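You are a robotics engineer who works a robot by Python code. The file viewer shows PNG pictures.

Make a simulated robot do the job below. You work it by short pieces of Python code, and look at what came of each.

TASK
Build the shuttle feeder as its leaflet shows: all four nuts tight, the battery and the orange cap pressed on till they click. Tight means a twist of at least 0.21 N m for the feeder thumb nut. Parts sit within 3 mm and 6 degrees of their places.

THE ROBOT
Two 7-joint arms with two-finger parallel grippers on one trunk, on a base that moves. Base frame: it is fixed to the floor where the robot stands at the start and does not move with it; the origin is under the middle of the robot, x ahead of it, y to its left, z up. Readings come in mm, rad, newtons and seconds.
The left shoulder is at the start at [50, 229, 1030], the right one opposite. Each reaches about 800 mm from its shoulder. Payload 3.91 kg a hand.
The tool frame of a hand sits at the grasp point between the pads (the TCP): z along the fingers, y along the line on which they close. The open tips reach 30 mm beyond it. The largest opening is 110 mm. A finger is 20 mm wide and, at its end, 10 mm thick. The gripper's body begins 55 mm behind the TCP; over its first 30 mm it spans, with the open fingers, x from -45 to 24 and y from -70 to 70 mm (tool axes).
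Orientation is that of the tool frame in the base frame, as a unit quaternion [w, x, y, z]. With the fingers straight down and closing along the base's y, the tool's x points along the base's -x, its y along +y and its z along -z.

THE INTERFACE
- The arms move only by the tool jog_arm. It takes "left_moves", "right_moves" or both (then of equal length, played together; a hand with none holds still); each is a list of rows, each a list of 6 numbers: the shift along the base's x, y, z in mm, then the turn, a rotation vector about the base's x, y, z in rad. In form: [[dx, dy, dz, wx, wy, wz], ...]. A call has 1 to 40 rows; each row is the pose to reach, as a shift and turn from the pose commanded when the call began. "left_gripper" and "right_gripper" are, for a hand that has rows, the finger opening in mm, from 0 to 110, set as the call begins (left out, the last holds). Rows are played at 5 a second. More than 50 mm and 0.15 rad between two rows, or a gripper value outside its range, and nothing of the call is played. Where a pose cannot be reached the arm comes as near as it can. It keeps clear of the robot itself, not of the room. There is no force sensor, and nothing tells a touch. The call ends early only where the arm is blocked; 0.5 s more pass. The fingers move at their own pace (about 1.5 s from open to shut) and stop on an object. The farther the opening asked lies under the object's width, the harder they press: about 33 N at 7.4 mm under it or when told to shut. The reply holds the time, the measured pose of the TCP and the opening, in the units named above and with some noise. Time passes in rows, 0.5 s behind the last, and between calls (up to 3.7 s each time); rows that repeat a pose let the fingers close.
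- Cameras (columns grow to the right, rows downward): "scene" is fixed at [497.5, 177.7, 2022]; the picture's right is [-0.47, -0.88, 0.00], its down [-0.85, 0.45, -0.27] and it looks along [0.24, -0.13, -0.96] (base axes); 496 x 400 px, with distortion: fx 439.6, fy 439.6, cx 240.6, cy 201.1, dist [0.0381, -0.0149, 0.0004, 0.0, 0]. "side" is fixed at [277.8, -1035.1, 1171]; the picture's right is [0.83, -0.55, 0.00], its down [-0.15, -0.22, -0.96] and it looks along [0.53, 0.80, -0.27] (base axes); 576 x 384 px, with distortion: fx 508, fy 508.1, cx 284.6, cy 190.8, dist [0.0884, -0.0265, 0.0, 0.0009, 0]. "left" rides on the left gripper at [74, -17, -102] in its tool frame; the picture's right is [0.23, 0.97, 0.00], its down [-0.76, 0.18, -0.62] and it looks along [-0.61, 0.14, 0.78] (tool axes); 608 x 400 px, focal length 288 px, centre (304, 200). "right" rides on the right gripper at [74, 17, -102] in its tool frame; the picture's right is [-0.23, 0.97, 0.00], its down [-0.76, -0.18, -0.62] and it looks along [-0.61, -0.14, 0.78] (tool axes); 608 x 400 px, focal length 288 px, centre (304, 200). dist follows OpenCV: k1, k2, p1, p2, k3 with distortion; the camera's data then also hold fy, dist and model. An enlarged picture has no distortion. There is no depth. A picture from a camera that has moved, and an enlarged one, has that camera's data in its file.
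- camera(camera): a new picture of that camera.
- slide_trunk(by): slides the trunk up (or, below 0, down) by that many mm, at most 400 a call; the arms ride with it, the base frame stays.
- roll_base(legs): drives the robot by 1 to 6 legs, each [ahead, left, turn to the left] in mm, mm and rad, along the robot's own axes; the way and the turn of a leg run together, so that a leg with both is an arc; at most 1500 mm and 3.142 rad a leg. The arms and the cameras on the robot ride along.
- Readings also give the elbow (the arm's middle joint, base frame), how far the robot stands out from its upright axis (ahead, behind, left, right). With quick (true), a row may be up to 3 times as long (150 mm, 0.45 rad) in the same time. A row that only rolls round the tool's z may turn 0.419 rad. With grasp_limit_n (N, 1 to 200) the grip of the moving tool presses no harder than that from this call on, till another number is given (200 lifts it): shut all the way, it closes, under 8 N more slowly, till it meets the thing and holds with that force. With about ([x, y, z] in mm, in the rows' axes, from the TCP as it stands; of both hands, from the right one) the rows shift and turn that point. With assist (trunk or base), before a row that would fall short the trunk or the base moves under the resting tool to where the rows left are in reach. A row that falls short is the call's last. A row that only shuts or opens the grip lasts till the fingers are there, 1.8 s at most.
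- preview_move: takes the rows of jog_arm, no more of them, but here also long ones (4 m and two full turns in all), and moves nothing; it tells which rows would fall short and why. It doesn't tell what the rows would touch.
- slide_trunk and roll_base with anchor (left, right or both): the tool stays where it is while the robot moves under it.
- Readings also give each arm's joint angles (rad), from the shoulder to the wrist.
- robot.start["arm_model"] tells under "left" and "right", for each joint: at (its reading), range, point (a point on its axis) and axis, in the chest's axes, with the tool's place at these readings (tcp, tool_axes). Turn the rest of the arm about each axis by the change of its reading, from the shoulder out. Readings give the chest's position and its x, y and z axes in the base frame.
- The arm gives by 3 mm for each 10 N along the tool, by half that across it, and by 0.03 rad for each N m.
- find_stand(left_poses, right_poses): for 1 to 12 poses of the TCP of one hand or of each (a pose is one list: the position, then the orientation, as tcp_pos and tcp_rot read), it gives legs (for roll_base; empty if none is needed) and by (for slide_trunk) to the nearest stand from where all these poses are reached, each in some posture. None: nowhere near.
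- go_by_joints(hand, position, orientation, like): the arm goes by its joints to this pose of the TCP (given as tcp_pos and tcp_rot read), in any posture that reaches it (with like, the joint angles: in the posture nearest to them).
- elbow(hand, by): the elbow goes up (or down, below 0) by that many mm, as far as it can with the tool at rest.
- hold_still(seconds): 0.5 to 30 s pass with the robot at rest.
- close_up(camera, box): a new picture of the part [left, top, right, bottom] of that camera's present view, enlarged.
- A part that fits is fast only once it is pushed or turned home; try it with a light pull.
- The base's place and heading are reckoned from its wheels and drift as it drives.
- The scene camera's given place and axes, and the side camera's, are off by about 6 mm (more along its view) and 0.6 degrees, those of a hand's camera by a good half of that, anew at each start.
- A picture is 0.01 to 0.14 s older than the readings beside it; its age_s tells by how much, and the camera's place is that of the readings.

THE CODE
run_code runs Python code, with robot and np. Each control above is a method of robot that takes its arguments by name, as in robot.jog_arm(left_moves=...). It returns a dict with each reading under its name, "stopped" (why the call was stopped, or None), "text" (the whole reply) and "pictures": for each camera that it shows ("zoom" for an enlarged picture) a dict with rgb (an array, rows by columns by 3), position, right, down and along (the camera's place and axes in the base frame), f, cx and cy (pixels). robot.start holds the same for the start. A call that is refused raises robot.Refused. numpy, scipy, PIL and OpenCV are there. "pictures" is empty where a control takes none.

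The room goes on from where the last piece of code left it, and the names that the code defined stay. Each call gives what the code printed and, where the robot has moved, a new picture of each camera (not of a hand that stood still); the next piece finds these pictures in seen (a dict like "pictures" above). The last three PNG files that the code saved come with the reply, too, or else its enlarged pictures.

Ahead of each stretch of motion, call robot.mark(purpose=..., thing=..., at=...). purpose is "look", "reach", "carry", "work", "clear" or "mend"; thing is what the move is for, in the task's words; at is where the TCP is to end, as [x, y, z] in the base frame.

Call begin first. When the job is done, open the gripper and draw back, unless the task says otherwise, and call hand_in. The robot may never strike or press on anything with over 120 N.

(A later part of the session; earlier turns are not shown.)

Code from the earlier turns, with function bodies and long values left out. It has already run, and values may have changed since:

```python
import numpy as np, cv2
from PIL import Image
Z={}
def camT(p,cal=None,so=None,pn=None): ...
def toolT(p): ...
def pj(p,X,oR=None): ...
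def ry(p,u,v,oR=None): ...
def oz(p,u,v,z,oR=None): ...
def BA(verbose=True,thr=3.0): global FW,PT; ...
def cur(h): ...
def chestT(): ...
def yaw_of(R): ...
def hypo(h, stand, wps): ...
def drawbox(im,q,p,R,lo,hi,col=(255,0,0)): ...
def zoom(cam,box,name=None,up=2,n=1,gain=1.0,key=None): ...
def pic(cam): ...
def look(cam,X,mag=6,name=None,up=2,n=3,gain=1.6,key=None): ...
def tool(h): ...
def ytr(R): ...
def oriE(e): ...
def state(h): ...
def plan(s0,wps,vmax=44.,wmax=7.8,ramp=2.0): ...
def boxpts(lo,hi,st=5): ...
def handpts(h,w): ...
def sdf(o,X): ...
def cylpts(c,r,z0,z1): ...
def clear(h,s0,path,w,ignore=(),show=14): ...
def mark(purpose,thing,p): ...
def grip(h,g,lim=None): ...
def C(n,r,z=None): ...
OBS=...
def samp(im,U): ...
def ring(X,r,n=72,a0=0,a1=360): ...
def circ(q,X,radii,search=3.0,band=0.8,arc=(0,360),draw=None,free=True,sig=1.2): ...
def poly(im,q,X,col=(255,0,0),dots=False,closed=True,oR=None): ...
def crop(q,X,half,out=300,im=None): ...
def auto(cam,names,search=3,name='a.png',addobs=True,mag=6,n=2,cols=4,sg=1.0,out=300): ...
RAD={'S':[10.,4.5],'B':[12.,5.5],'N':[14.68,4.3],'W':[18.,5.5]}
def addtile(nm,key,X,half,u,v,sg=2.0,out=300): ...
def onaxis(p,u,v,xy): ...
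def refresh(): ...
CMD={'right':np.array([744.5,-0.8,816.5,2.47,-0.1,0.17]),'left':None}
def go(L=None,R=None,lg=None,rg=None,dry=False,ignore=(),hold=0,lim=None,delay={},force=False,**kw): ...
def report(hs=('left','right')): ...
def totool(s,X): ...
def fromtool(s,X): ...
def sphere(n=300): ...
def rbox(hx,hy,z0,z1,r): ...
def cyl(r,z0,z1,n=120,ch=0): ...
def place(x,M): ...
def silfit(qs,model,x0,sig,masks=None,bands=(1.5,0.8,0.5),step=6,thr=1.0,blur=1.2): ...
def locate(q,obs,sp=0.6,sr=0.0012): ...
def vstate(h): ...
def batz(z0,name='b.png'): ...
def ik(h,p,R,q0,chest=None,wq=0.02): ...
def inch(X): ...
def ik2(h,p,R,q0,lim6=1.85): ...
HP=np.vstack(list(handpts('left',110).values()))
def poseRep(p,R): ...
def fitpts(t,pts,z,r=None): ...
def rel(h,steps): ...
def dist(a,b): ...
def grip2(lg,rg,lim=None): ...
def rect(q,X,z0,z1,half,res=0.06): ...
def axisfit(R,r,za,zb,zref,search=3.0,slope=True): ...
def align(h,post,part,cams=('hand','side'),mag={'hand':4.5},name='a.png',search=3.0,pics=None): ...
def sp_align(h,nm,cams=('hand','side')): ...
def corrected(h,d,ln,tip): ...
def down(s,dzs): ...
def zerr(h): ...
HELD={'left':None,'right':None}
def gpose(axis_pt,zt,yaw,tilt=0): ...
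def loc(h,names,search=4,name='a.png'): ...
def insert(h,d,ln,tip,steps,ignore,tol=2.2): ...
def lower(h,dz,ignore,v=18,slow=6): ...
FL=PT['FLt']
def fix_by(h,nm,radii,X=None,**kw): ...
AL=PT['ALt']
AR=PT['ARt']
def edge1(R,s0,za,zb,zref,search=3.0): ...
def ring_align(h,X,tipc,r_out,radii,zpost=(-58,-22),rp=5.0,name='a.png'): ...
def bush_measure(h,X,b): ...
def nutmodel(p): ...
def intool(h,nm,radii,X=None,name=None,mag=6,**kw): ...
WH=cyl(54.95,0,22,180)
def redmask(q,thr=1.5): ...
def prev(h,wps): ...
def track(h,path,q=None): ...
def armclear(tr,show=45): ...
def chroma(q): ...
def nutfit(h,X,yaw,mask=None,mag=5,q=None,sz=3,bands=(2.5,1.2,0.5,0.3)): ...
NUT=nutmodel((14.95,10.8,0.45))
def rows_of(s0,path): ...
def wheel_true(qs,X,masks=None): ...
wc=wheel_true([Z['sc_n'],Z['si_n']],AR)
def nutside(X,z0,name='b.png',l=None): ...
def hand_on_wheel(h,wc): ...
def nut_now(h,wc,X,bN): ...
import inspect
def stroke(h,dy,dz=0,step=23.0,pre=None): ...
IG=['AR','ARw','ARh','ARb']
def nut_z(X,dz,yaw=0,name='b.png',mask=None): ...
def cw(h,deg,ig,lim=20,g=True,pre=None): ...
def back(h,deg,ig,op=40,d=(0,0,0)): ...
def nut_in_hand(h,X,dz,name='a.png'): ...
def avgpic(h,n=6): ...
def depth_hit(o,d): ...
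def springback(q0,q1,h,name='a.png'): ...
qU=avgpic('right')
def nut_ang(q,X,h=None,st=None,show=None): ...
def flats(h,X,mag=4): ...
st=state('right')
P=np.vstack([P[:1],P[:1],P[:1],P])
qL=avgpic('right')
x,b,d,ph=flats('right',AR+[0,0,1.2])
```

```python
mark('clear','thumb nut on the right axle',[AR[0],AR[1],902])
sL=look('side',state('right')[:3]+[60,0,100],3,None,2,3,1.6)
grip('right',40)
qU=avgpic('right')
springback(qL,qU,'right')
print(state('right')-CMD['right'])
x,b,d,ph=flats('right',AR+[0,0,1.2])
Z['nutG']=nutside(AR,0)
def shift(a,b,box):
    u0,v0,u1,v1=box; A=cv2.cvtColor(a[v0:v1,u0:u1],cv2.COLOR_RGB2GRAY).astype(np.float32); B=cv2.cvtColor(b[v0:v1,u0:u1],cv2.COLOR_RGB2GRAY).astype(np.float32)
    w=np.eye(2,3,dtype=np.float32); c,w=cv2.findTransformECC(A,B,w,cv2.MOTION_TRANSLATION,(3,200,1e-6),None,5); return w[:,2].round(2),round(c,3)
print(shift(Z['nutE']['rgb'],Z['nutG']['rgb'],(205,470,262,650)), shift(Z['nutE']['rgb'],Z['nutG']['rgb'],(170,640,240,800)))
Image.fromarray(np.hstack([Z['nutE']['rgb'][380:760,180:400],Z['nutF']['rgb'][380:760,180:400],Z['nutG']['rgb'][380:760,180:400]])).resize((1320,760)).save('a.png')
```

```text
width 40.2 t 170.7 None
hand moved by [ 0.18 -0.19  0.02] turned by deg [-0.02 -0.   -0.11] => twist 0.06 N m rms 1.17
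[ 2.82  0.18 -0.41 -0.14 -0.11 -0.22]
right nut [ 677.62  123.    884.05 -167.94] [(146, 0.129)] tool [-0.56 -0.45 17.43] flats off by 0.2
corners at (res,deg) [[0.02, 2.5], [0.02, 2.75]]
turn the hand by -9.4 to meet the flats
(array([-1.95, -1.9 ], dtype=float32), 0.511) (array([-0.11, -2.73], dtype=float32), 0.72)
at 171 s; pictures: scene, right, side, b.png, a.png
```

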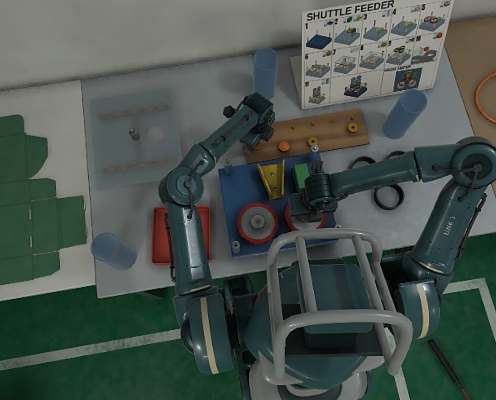

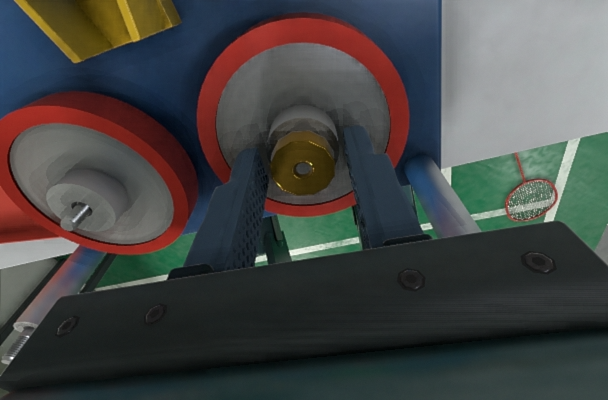

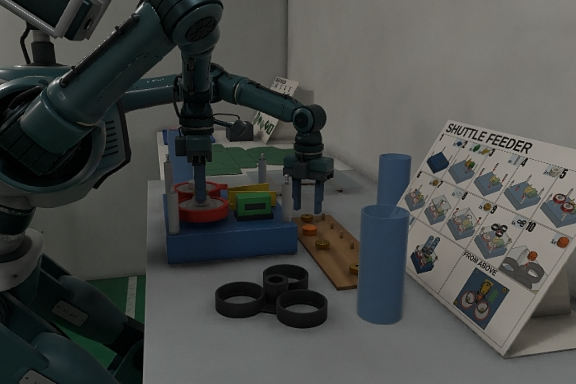

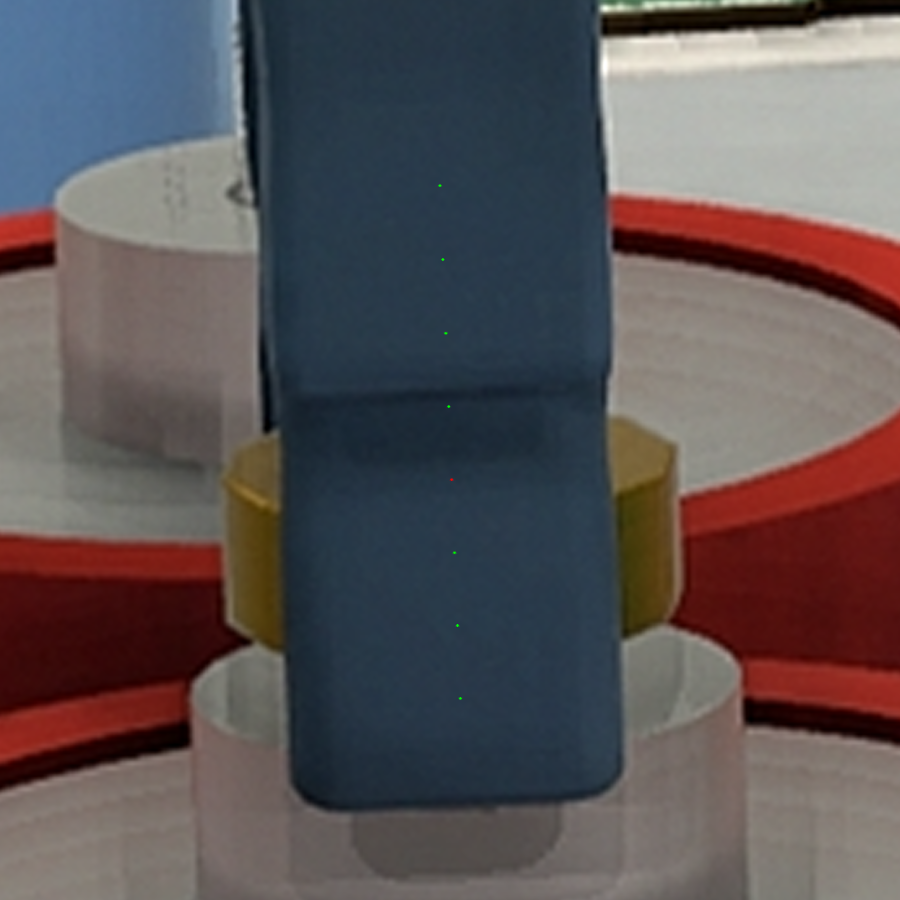

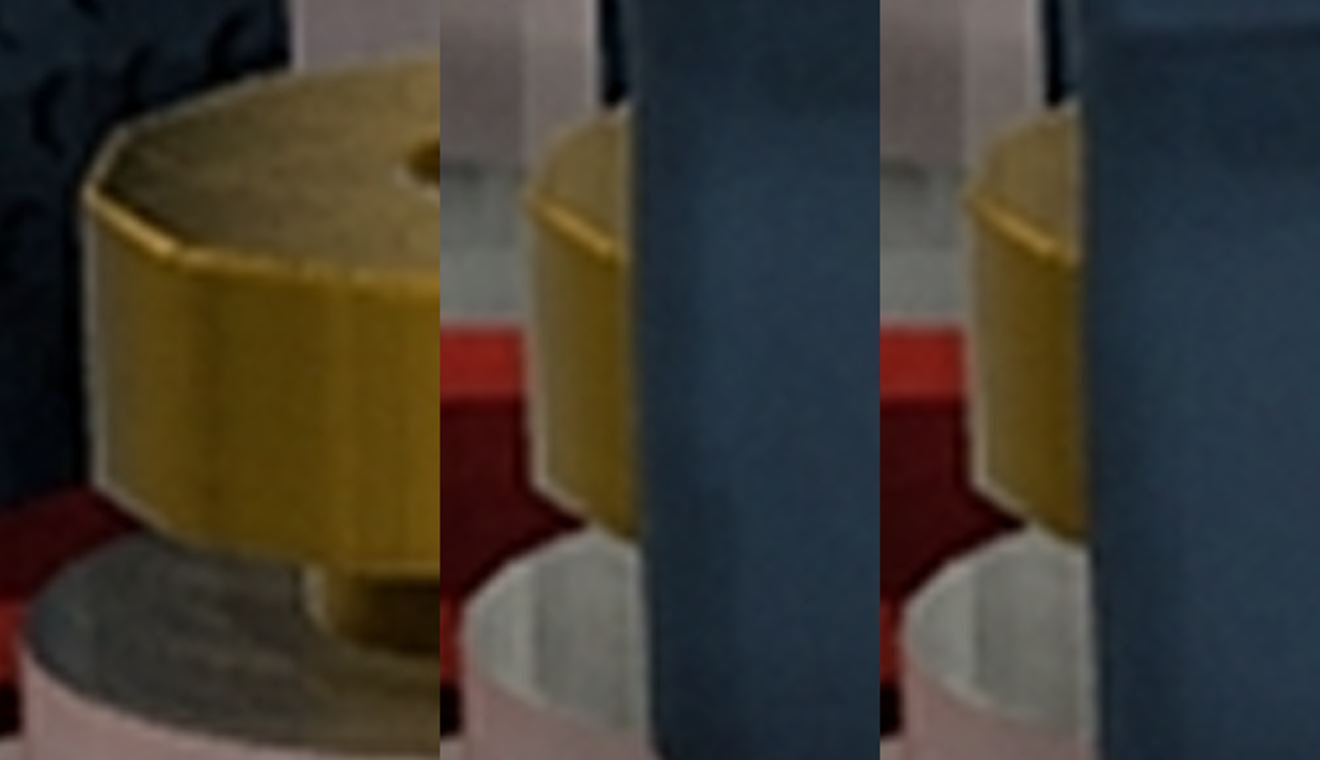

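```python
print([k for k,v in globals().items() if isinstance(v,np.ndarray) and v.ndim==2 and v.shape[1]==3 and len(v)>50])
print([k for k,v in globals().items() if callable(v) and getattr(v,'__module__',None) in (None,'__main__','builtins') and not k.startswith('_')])
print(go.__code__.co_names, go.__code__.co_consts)
print(type(OBS['plate']), np.shape(OBS['plate']) if not isinstance(OBS['plate'],(tuple,dict)) else OBS['plate'])
print({k:(v if isinstance(v,(tuple,list)) else np.shape(v)) for k,v in OBS.items()})
print({k:np.shape(v) for k,v in HELD.items()})
auto('side',['FRt','BRt','ALt'],addobs=False) if 'FRt' in RAD else print(RAD.keys())
```

```text
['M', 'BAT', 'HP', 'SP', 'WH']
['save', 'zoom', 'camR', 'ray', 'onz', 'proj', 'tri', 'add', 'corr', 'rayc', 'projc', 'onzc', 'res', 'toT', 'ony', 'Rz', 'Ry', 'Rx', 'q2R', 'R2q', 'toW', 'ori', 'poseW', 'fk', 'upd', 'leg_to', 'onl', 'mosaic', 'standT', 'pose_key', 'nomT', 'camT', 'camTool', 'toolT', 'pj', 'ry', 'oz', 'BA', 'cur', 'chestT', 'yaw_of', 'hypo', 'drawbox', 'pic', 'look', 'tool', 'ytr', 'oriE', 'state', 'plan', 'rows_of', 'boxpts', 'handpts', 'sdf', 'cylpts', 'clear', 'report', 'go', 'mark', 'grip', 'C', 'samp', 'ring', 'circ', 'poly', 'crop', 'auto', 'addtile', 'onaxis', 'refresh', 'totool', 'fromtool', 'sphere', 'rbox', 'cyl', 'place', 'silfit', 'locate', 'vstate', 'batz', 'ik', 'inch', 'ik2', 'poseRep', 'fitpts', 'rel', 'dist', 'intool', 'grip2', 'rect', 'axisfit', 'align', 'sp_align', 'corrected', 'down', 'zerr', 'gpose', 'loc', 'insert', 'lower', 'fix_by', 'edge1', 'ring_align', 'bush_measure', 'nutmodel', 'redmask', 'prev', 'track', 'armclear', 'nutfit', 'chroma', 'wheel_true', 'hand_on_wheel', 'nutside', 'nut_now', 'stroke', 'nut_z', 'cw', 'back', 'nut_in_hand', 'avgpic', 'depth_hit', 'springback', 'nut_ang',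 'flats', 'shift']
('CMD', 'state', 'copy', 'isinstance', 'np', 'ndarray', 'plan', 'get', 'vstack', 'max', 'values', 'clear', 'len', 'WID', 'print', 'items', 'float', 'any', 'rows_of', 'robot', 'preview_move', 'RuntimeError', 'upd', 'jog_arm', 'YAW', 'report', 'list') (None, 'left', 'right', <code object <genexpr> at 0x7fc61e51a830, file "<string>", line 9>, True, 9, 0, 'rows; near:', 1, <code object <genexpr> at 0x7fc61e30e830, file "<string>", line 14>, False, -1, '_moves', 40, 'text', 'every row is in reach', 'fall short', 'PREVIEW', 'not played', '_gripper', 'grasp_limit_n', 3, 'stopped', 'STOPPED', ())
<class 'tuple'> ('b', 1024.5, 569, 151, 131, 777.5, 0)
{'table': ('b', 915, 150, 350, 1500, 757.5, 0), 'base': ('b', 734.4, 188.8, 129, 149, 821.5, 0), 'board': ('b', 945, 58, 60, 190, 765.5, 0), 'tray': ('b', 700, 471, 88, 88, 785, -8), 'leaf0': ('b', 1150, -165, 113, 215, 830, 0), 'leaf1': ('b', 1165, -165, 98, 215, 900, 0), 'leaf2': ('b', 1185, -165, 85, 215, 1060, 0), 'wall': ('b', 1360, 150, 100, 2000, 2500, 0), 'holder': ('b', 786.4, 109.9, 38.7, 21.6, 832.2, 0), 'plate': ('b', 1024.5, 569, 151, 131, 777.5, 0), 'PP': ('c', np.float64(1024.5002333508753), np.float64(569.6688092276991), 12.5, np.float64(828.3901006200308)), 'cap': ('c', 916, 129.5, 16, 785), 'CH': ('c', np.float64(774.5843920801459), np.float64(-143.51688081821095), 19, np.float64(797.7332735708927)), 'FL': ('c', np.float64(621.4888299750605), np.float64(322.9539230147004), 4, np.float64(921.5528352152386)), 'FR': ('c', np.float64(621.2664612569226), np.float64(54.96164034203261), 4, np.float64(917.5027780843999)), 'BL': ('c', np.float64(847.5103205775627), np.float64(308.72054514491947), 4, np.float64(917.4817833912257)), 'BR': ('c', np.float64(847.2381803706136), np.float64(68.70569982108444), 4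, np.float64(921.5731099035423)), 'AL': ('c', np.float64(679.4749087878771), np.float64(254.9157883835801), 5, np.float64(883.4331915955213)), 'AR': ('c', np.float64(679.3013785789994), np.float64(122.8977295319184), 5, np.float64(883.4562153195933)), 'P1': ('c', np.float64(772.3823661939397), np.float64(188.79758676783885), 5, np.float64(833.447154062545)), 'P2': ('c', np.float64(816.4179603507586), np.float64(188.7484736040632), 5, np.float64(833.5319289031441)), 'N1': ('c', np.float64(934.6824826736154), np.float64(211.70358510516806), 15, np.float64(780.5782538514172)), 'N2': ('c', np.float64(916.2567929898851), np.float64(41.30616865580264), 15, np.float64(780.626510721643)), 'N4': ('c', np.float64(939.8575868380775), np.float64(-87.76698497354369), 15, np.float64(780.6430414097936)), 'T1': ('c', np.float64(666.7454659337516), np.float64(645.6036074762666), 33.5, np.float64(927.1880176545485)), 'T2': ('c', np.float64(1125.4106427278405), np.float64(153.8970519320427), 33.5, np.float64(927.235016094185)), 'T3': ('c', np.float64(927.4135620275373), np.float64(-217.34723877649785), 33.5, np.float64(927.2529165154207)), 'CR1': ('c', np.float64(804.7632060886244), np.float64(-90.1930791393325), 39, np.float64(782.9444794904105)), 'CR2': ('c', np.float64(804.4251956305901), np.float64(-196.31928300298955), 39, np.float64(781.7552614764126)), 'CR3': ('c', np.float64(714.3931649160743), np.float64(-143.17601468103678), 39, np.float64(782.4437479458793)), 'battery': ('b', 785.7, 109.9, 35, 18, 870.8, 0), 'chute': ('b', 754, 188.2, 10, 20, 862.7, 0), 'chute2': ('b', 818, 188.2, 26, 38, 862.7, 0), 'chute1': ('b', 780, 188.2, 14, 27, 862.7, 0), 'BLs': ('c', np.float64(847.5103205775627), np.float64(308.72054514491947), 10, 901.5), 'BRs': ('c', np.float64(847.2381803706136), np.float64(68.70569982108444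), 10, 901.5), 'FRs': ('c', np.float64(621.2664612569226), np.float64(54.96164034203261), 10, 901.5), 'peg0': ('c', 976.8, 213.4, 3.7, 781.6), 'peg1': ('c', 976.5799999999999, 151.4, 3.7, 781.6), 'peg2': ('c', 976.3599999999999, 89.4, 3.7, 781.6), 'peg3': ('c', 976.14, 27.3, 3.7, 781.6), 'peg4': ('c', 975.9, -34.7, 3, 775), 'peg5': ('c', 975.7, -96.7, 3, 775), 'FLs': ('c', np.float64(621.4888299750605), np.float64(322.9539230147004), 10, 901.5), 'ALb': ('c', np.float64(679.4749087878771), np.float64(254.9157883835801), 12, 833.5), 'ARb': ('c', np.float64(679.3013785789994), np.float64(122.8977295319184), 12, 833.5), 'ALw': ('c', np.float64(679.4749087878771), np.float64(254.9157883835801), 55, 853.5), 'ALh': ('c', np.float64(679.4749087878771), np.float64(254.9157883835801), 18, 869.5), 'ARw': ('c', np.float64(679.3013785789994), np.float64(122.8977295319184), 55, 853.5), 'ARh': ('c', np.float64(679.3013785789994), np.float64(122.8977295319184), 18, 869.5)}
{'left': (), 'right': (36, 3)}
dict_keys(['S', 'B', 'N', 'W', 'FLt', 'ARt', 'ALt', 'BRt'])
at 171 s; pictures: none, as the robot has not moved
```

```python
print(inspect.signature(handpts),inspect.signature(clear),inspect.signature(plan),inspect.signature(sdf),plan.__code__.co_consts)
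for z0 in range(-190,31,20):
    m=(HP[:,2]>=z0)&(HP[:,2]<z0+20)
    if m.any(): print(z0,HP[m].min(0),HP[m].max(0))
ts=[]
for h in ('right','left'):
    st=state(h); q=look('side',st[:3]+[0,0,80],3,None,2,2,2.2)
    for z in (-55,-80,-100,-120,-140):
        P=np.array([fromtool(st,p) for p in [(-45,-58,z),(-45,58,z),(24,58,z),(24,-58,z)]]); poly(q['rgb'],q,P,(255,0,0))
    ts.append(q['rgb'])
Image.fromarray(np.vstack(ts)).save('a.png')
s1=avgpic('scene',4); print(shift(Z['s0']['rgb'].astype(np.uint8),s1['rgb'].astype(np.uint8),(212,160,280,262)))
q=look('side',FL,6,None,2,2,1.6); print(circ(q,FL,[2.95],2.0)[:3],FL)
```

```text
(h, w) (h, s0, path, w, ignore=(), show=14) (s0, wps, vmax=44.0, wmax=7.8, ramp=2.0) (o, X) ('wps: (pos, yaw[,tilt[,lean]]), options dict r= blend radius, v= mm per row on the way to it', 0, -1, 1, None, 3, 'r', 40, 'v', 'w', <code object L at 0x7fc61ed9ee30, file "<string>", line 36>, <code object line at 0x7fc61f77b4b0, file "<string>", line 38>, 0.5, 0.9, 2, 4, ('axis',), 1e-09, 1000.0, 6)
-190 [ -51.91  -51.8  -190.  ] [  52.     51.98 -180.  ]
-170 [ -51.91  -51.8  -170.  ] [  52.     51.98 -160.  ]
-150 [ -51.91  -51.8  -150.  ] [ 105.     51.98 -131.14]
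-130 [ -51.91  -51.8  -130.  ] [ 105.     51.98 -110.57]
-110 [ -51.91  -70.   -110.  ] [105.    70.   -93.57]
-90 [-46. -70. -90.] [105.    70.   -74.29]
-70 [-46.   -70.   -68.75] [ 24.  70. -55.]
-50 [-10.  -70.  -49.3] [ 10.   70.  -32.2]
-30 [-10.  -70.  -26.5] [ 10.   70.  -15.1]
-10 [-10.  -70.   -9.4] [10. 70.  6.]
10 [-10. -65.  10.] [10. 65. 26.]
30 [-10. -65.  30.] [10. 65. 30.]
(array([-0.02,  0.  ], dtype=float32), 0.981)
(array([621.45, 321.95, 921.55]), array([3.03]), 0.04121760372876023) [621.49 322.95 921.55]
at 171 s; pictures: a.png
```

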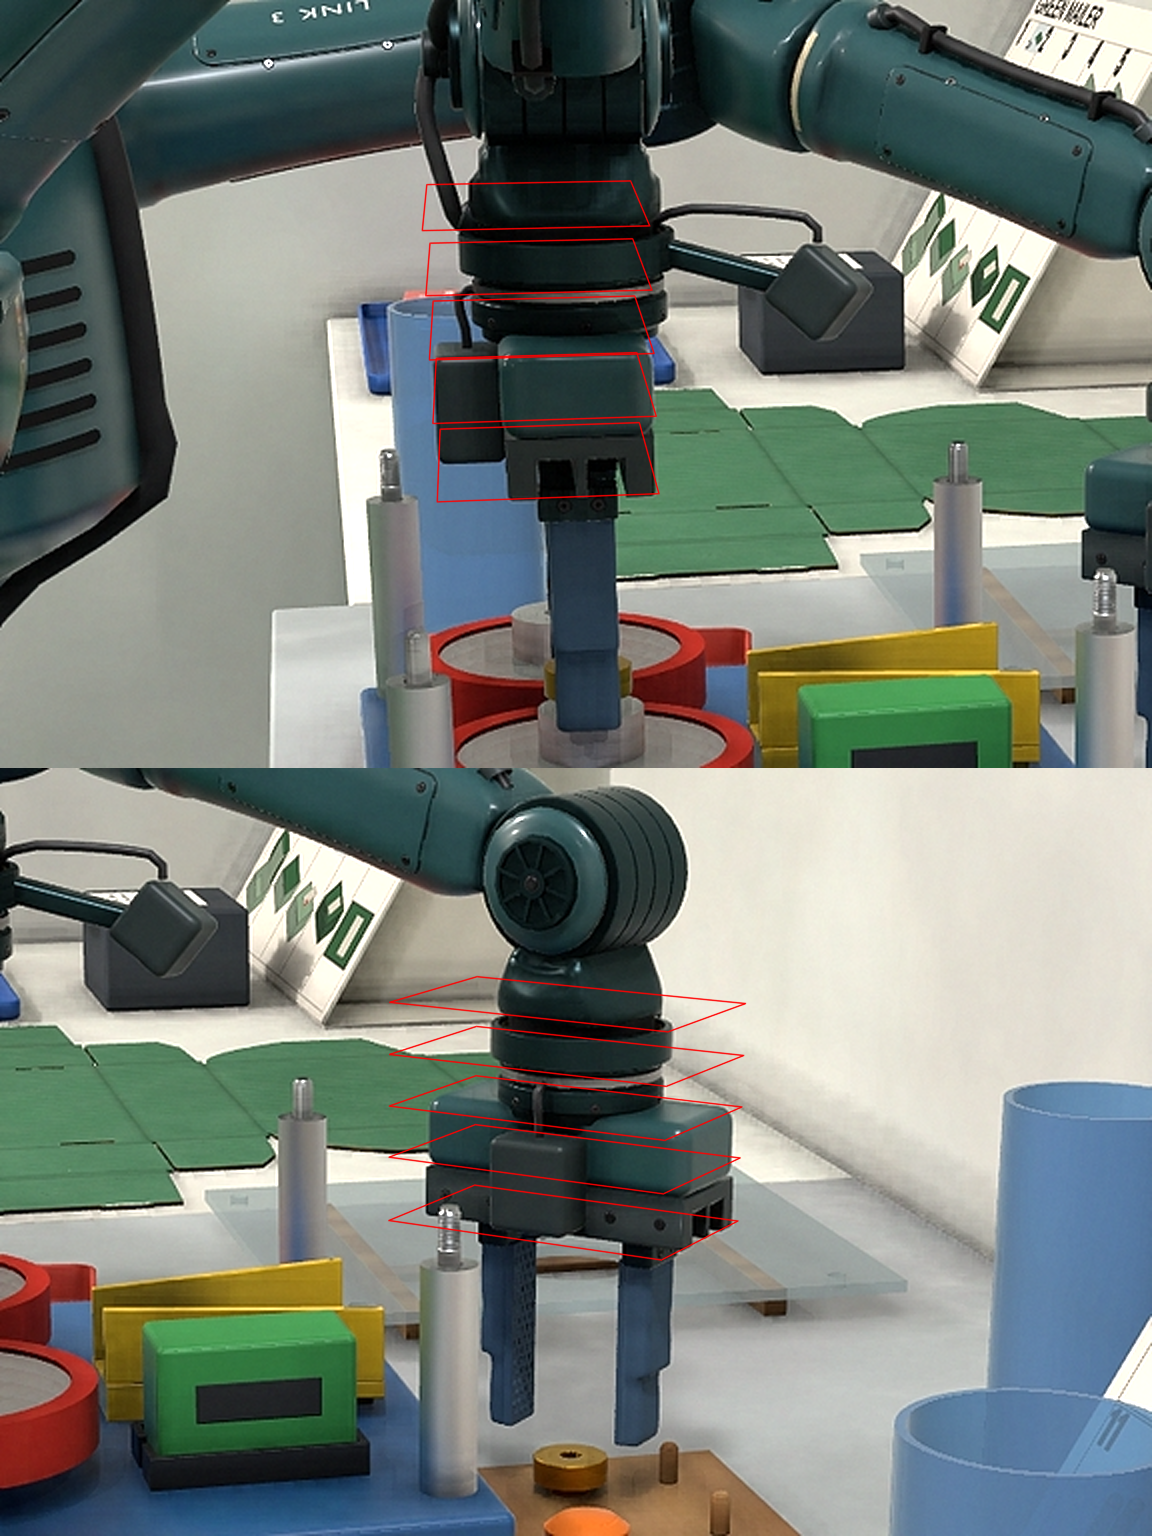

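```python
HELD['right']=None
OBS['ARn']=('c',AR[0],AR[1],15,884.7)
N1=np.array([934.7,211.7,780.6]); N4=np.array([939.9,-87.8,780.6]); N2=np.array([916.4,41.2,780.6])
st=state('left'); q=look('left',N1,6,None,2,3,1.0); c,rr,e,uv=circ(q,N1,[4.4],2.0); print(totool(st,c),rr,e,c-N1, st-CMD['left'])
x,b,d,ph=flats('left',N1)
q=look('side',N1,6,None,2,3,1.6); 
xx,e,ims=silfit([chroma(q)],NUT,[*N1,4,0,0],[2,2,0.01,10,0,0],bands=(1.5,0.7,0.4),step=4,thr=0.8,blur=1.2); print(xx[:3]-N1,e)
Lw=[(np.array([N1[0],N1[1],798.5])+np.r_[x[:2]-st[:2]+CMD['left'][:2]-N1[:2],0],-130,0,0,dict(v=10))]
print(Lw)
c=CMD['right']
Rw=[(c[:3]+[0,0,62],c[3]+3,0,0,dict(r=25)),([835,-10,965],-65,0,0,dict(r=60)),([N4[0],N4[1],890],12,0,0,dict(r=50)),([N4[0],N4[1],826],16,0,0)]
go(L=Lw,R=Rw,dry=True,ignore=['N1'])
```

```text
[-1.01 -0.74 43.29] [5.05] 0.023509306079809986 [-0.93 -0.05  0.  ] [ 0.4   0.24  0.35 -0.03  0.14 -0.02]
left nut [ 933.66  211.61  780.6  -118.61] [(154, 0.079)] tool [-1.12 -0.79 43.29] flats off by 0.0
corners at (res,deg) [[0.02, 4.5], [0.03, 5.0]]
turn the hand by 3.1 to meet the flats
[-0.06 -0.94 -0.  ] [(104, 0.101)]
[(array([933.26, 211.37, 798.5 ]), -130, 0, 0, {'v': 10})]
left 3 rows; near: {'finger/table': (11.0, 3.0), 'finger/board': (3.0, 3.0)}
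right 29 rows; near: {'finger/ARh': (2.8, 0.0), 'finger/ARn': (4.4, 0.0)}
at 171 s; pictures: scene, side, 1551_zoom.png, 1552_zoom.png, 1553_zoom.png
```

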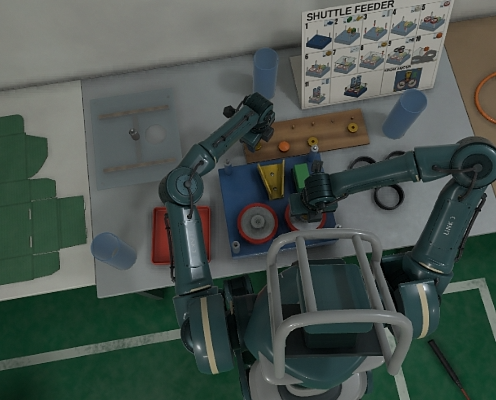

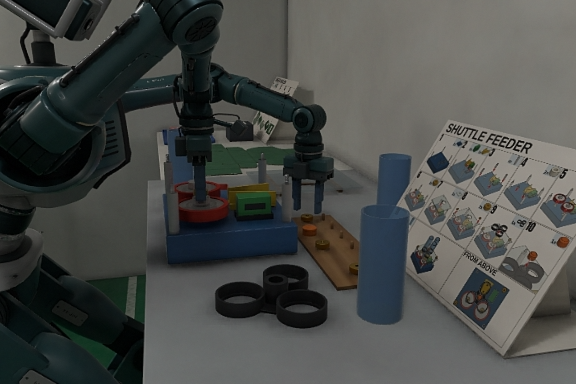

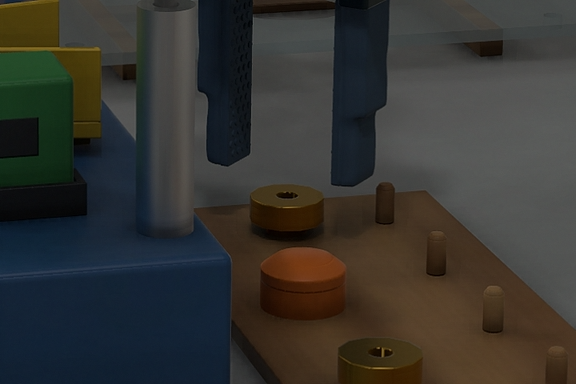

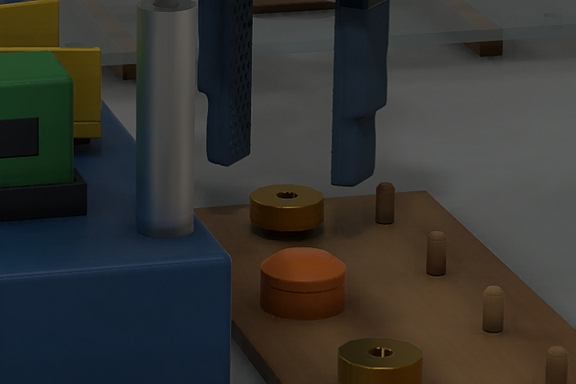

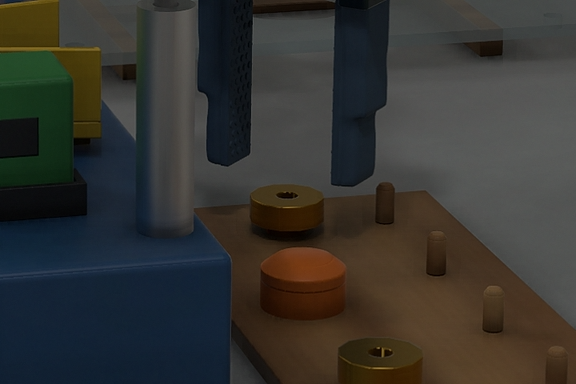

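```python
mark('reach','thumb nuts on the board',[N4[0],N4[1],826])
Lw=[([933.7,211.5,798.5],-130.3,0,0,dict(v=9))]
go(L=Lw,R=Rw,ignore=['N1'])
grip('left',0,200)
st=state('left'); X=fromtool(st,[0,0,18]); q=look('left',X,6,None,2,3,1.0); c,rr,e,uv=circ(q,X,[4.6],2.0); print('hole in tool',totool(st,c),rr,e)
x,b,d,ph=flats('right',N4)
Image.fromarray(np.vstack([q['rgb'],look('side',N1,6,None,2,2,2.0)['rgb'][:, :].repeat(1,0)[:,:1152].copy() if False else cv2.resize(look('side',N1,6,None,2,2,2.0)['rgb'],(1216,800))])).save('a.png')
```

```text
left 4 rows; near: {'finger/table': (11.0, 4.0), 'finger/board': (3.0, 4.0)}
right 29 rows; near: {'finger/ARh': (2.8, 0.0), 'finger/ARn': (4.4, 0.0)}
left at [ 934.12  211.2   797.61 -130.42   -0.12   -0.16] err [ 0.42 -0.3  -0.89 -0.12 -0.12 -0.16] tcp err [ 0.31 -0.09 -0.51] w 43.9 q [ 1.72  0.06 -2.02  1.03  1.93 -1.29 -1.39] elbow [ 740.  423. 1066.]
right at [941.93 -87.06 826.8   16.29  -0.04  -0.19] err [ 2.03  0.74  0.8   0.29 -0.04 -0.19] tcp err [1.02 0.97 1.11] w 40.2 q [ 1.68  0.7  -1.81  1.26 -1.44  1.44 -2.89] elbow [ 684. -222. 1054.]
t 176.9 stopped None chest [ 382.38  192.41 1030.1 ]
width 27.8 t 177.7 None
hole in tool [-0.18  0.31 18.  ] [4.73] 0.1817229645527716
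right nut [942.11 -88.54 780.6   31.37] [(169, 0.073)] tool [-0.03 -0.2  47.21] flats off by 0.2
corners at (res,deg) [[0.04, 1.0], [0.02, 0.0]]
turn the hand by -1.2 to meet the flats
at 178 s; pictures: scene, right, left, side, a.png
```

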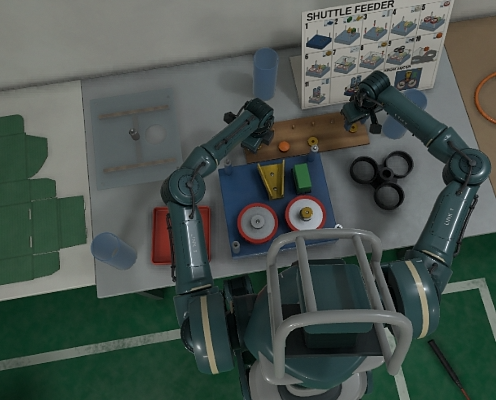

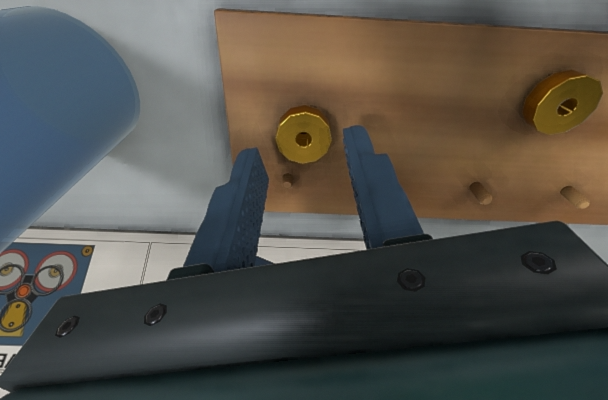

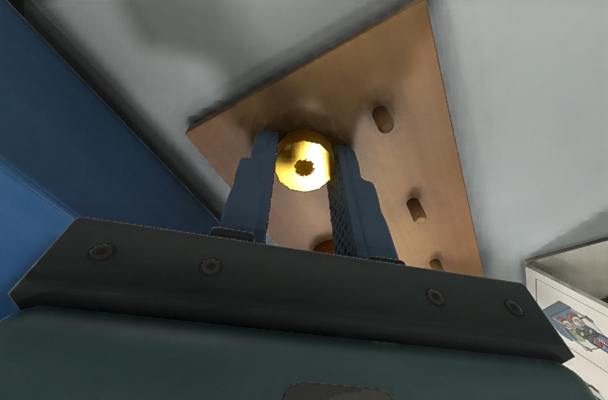

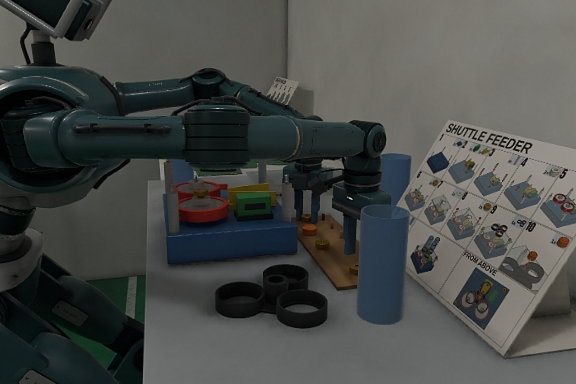

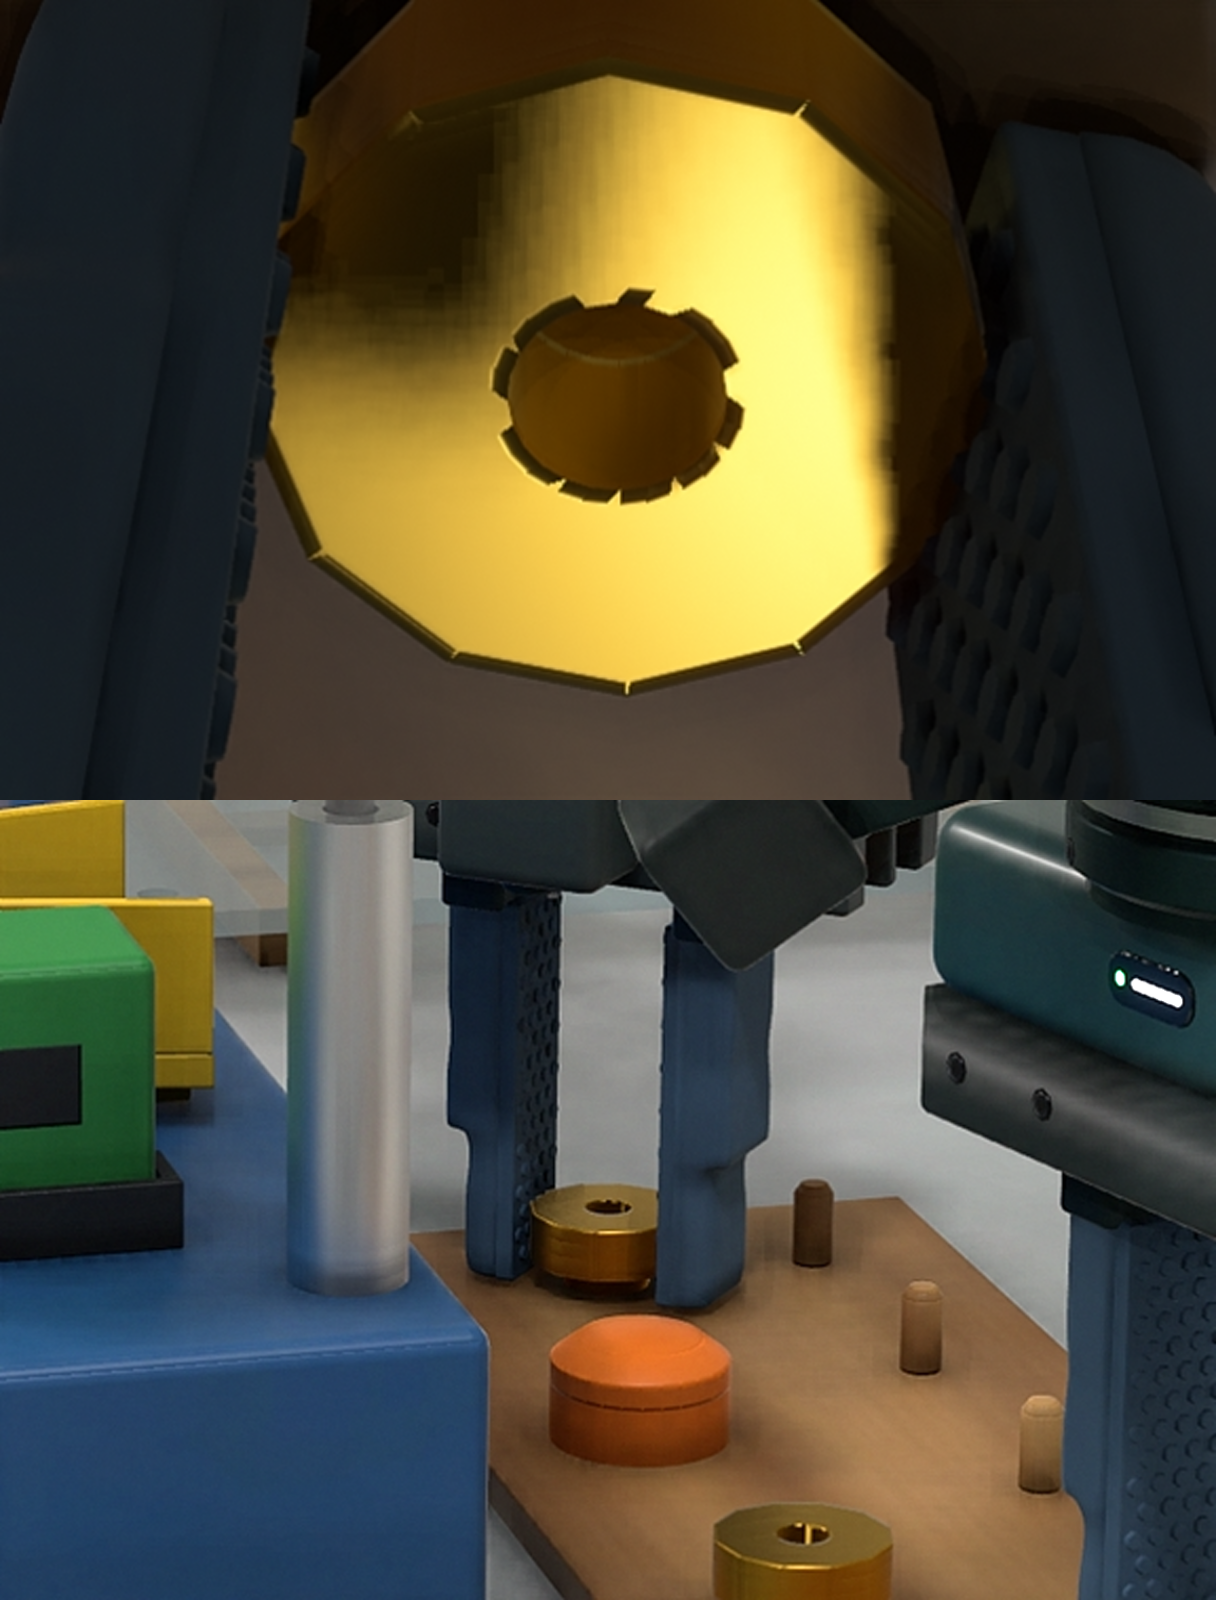

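```python
HELD['left']=cylpts([0,0],15,18,33); OBS.pop('N1',None)
print(HELD['left'].min(0),HELD['left'].max(0))
def path_to(h,wps): return plan(CMD[h],wps)
for y0 in (70,80,90,100):
    Lw=[([933.7,211.5,880],-120,0,0,dict(r=40)),([860,225,940],-55,0,0,dict(r=50)),([AL[0]+25,AL[1]-5,940],y0-15,0,0,dict(r=20)),([AL[0],AL[1],920],y0,0,0)]
    P=plan(CMD['left'],Lw); P=P[2::3].tolist()+[P[-1].tolist()]; n=len(P)
    P+= [[AL[0],AL[1],906,y0-k*20,0,0] for k in range(0,21)]
    t=robot.preview_move(left_moves=rows_of(CMD['left'],np.array(P)))['text']; print(y0,n,t[:400])
```

```text
[-14.74 -14.94  18.  ] [15.   14.94 33.  ]
70 10 left hand would fall short: row 29, 30, 31 (row 29: joint 6, 7 at its end (1 is at the shoulder); short by 1.0 mm and 0.279 rad; another posture of the arm reaches the last pose; with assist the robot looks for a place from which the rows are in reach)
80 11 left hand would fall short: row 30, 31, 32 (row 30: joint 6, 7 at its end (1 is at the shoulder); short by 1.0 mm and 0.105 rad; another posture of the arm reaches the last pose; with assist the robot looks for a place from which the rows are in reach)
90 11 left hand would fall short: row 31, 32 (row 31: joint 6, 7 at its end (1 is at the shoulder); short by 1.0 mm and 0.279 rad; another posture of the arm reaches the last pose; with assist the robot looks for a place from which the rows are in reach)
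100 11 left hand would fall short: row 31, 32 (row 31: joint 6, 7 at its end (1 is at the shoulder); short by 1.0 mm and 0.105 rad; another posture of the arm reaches the last pose; with assist the robot looks for a place from which the rows are in reach)
at 178 s; pictures: scene, side
```

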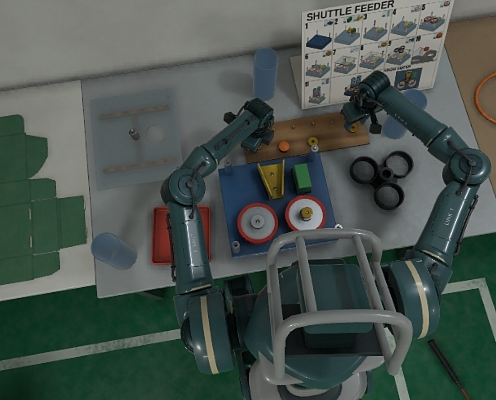

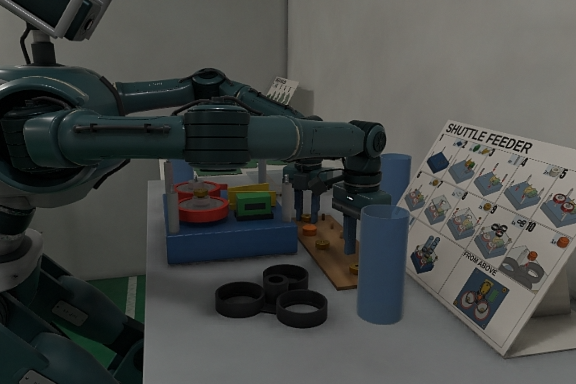

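```python
qs=[look('scene',np.r_[AL[:2],850],6,None,2,4,1.4),look('side',np.r_[AL[:2],850],6,None,2,4,1.6)]
x,e,ims=silfit(qs,WH,[AL[0],AL[1],833.45,0,0,0],[2,2,0,0,0,0],masks=[redmask(q) for q in qs],bands=(1.5,0.7)); print(x[:3]-np.r_[AL[:2],0],e); wcL=x[:3].copy()
x1,e,_=silfit(qs[:1],WH,[AL[0],AL[1],833.45,0,0,0],[2,2,0,0,0,0],masks=[redmask(qs[0])],bands=(1.5,0.7)); print('scene only',x1[:3]-np.r_[AL[:2],0],e)
print('stud, side',circ(qs[1],AL,[2.95],2.0)[0]-AL,'stud, scene',circ(qs[0],AL,[2.95],2.0)[0]-AL)
print('rim',circ(qs[0],np.r_[AL[:2],855.45],[54.9,45.8],2.0)[:3], 'AR wheel was',wc-np.r_[AR[:2],0])
Image.fromarray(np.vstack([cv2.resize(i,(992,760)) for i in ims])).save('a.png')
Lw=[([933.7,211.5,880],-120,0,0,dict(r=40)),([860,225,942],-55,0,0,dict(r=50)),([AL[0]+25,AL[1]-5,942],55,0,0,dict(r=20)),([AL[0],AL[1],920.5],70,0,0)]
Rw=[([CMD['right'][0]+0.1,CMD['right'][1]-0.2,797.6],15,0,0,dict(v=9))]
go(L=Lw,R=Rw,dry=True,ignore=['N4'])
```

```text
[  0.51  -0.09 833.45] [(252, 0.046), (93, 0.084)]
scene only [  0.5   -0.08 833.45] [(252, 0.046)]
stud, side [ 2.12 -2.48  0.  ] stud, scene [ 0.04 -0.02  0.  ]
rim (array([679.72, 254.9 , 855.45]), array([55.07, 45.64]), 0.10400079683625804) AR wheel was [  0.42  -0.13 833.45]
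left 28 rows; near: {'finger/table': (11.0, 0.0), 'finger/board': (3.0, 0.0), 'finger/AL': (11.2, 27.5), 'held/table': (8.0, 0.0), 'held/board': (0.0, 0.0), 'held/AL': (9.6, 27.0)}
right 4 rows; near: {'finger/table': (10.1, 4.0), 'finger/board': (2.1, 4.0)}
at 178 s; pictures: scene, side, a.png
```

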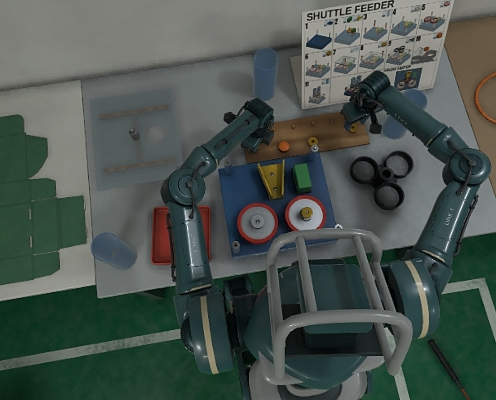

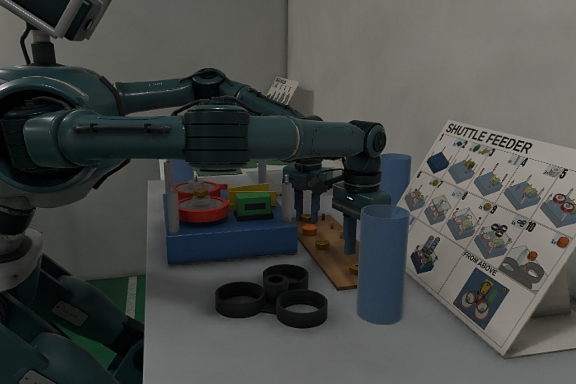

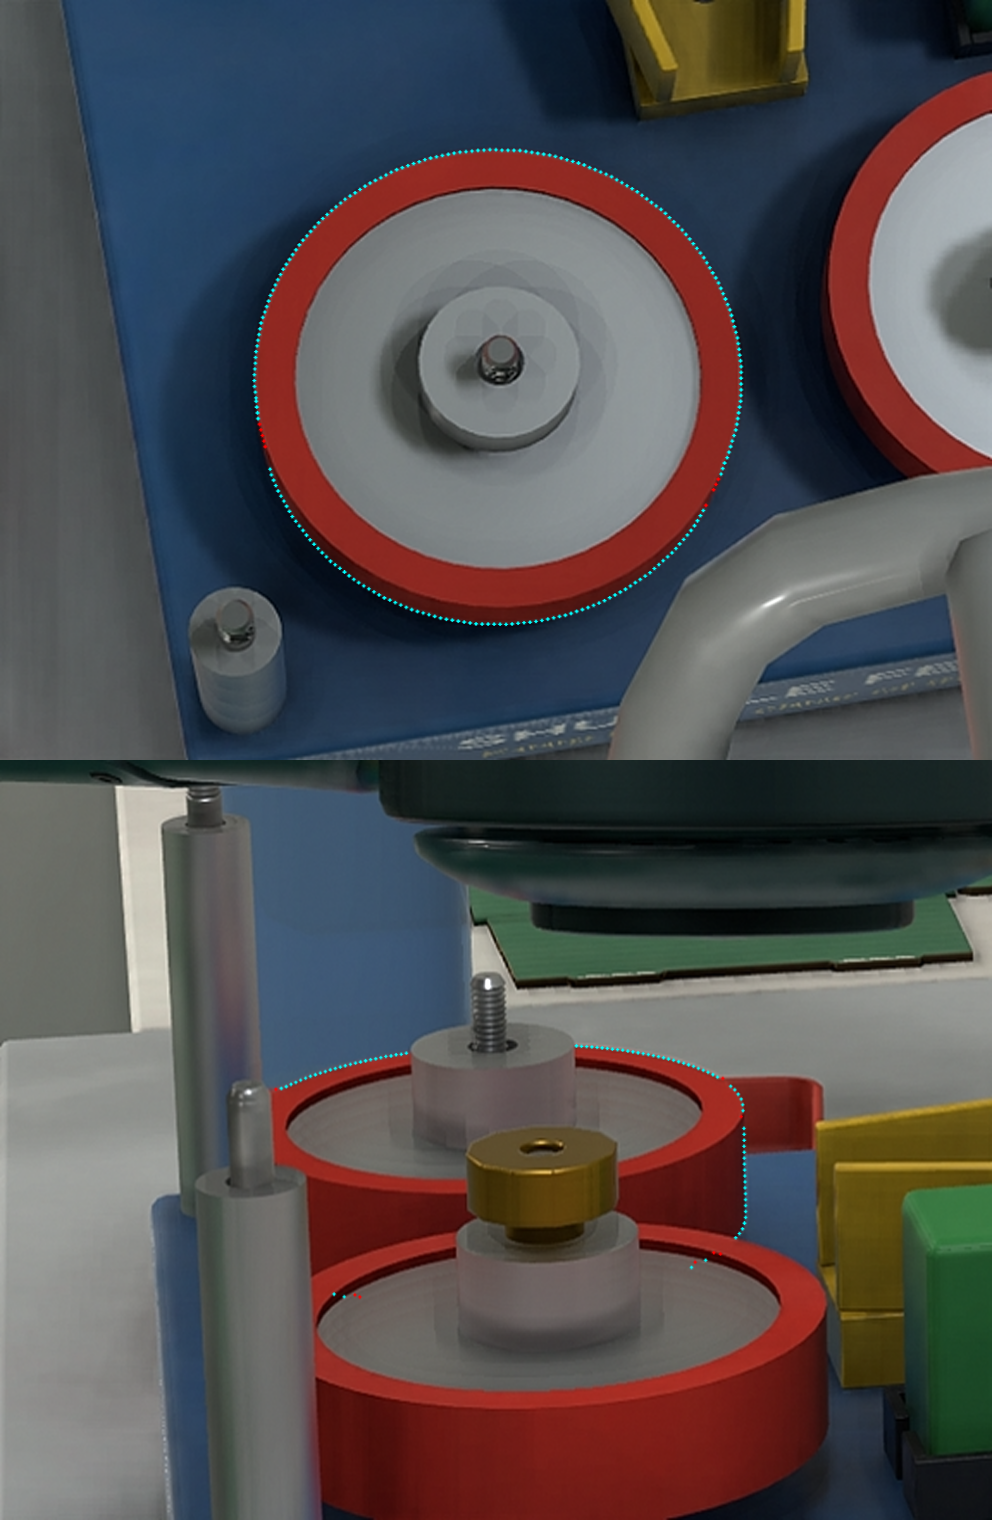

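```python
mark('reach','thumb nut on the board',[N4[0],N4[1],797.6])
go(R=Rw,ignore=['N4'])
OBS.pop('N4',None); HELD['right']=cylpts([0,0],15,18,33)
mark('carry','thumb nut to the left axle',[AL[0],AL[1],920.5])
c=CMD['right']
Rw2=[(c[:3]+[0,0,60],15,0,0,dict(r=30)),([915,-70,945],15,0,0)]
go(L=Lw,R=Rw2,rg=0,lim=200,delay={'right':5})
bL=np.array([-0.18,0.31,18.0])
d,t,q=nut_now('left',wcL,AL,bL)
Image.fromarray(np.vstack([t,q['rgb']])).save('a.png')
nutside(AL,0);
```

```text
right 4 rows; near: {'finger/table': (10.1, 4.0), 'finger/board': (2.1, 4.0)}
right at [942.74 -88.06 798.04  15.12  -0.    -0.15] err [ 2.74 -0.06  0.44  0.12 -0.   -0.15] tcp err [2.6  1.22 1.01] w 40.2 q [ 1.66  0.69 -1.86  1.25 -1.43  1.37 -2.87] elbow [ 684. -221. 1043.]
t 179.0 stopped None chest [ 383.26  191.97 1027.7 ]
left 28 rows; near: {'finger/table': (11.0, 0.0), 'finger/board': (3.0, 0.0), 'finger/AL': (11.2, 27.5), 'held/table': (8.0, 0.0), 'held/board': (0.0, 0.0), 'held/AL': (9.6, 27.0)}
right 11 rows; near: {'finger/table': (10.1, 0.0), 'finger/board': (2.1, 0.0), 'held/table': (7.1, 0.0), 'held/board': (-0.9, 0.0)}
Traceback (most recent call last):
  File "code115", line 7, in <module>
    go(L=Lw,R=Rw2,rg=0,lim=200,delay={'right':5})
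    ~~^^^^^^^^^^^^^^^^^^^^^^^^^^^^^^^^^^^^^^^^^^^
RuntimeError: not played
at 179 s; pictures: scene, right, side
```

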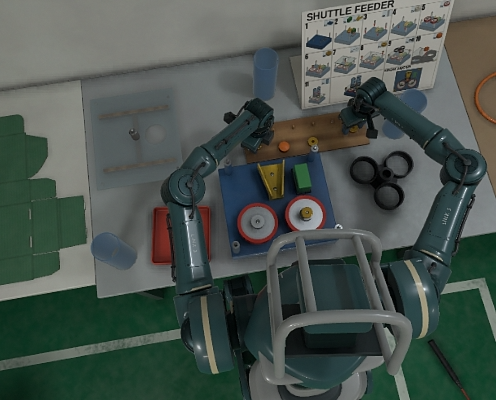

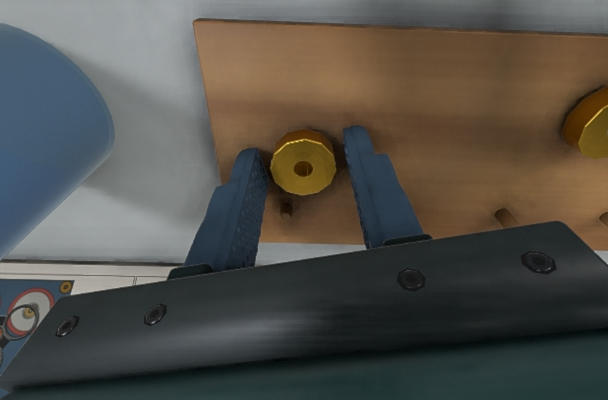

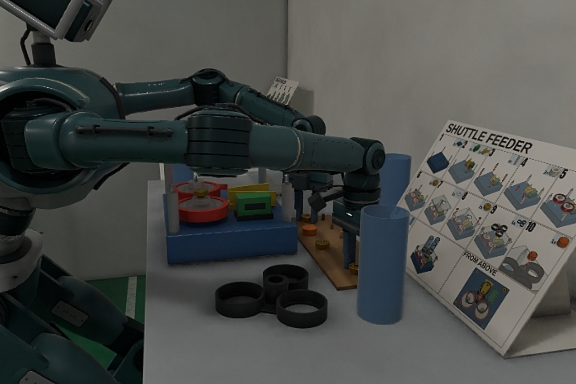

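```python
go(L=Lw,R=Rw2,rg=0,lim=200,delay={'right':5},ignore=['board'])
bL=np.array([-0.18,0.31,18.0])
d,t,q=nut_now('left',wcL,AL,bL)
Image.fromarray(np.vstack([t,q['rgb']])).save('a.png')
nutside(AL,0);
```

```text
left 28 rows; near: {'finger/table': (11.0, 0.0), 'finger/AL': (11.2, 27.5), 'held/table': (8.0, 0.0), 'held/AL': (9.6, 27.0)}
right 11 rows; near: {'finger/table': (10.1, 0.0), 'held/table': (7.1, 0.0)}
left at [680.11 255.51 921.13  70.01   0.18  -0.27] err [ 0.63  0.59  0.63  0.01  0.18 -0.27] tcp err [ 0.98 -0.42  1.1 ] w 27.8 q [ 2.53  0.31 -2.19  2.2   2.3  -0.97  2.58] elbow [ 613.  503. 1272.]
right at [916.63 -69.71 943.42  15.22   0.04  -0.21] err [ 1.63  0.29 -1.58  0.22  0.04 -0.21] tcp err [ 2.74 -0.24  0.01] w 27.8 q [ 1.9   0.72 -1.77  1.35 -1.34  1.65 -2.79] elbow [ 668. -226. 1103.]
t 184.8 stopped None chest [ 382.74  190.42 1030.  ]
rim [55.2  45.95] 0.047 hand off by [-0.04 -1.41 -0.84]
hole in tool [ 0.12  0.27 18.  ] [4.39] 0.036 nut top minus stud tip [ 0.39 -0.82 18.86]
at 185 s; pictures: scene, right, left, side, a.png, b.png
```

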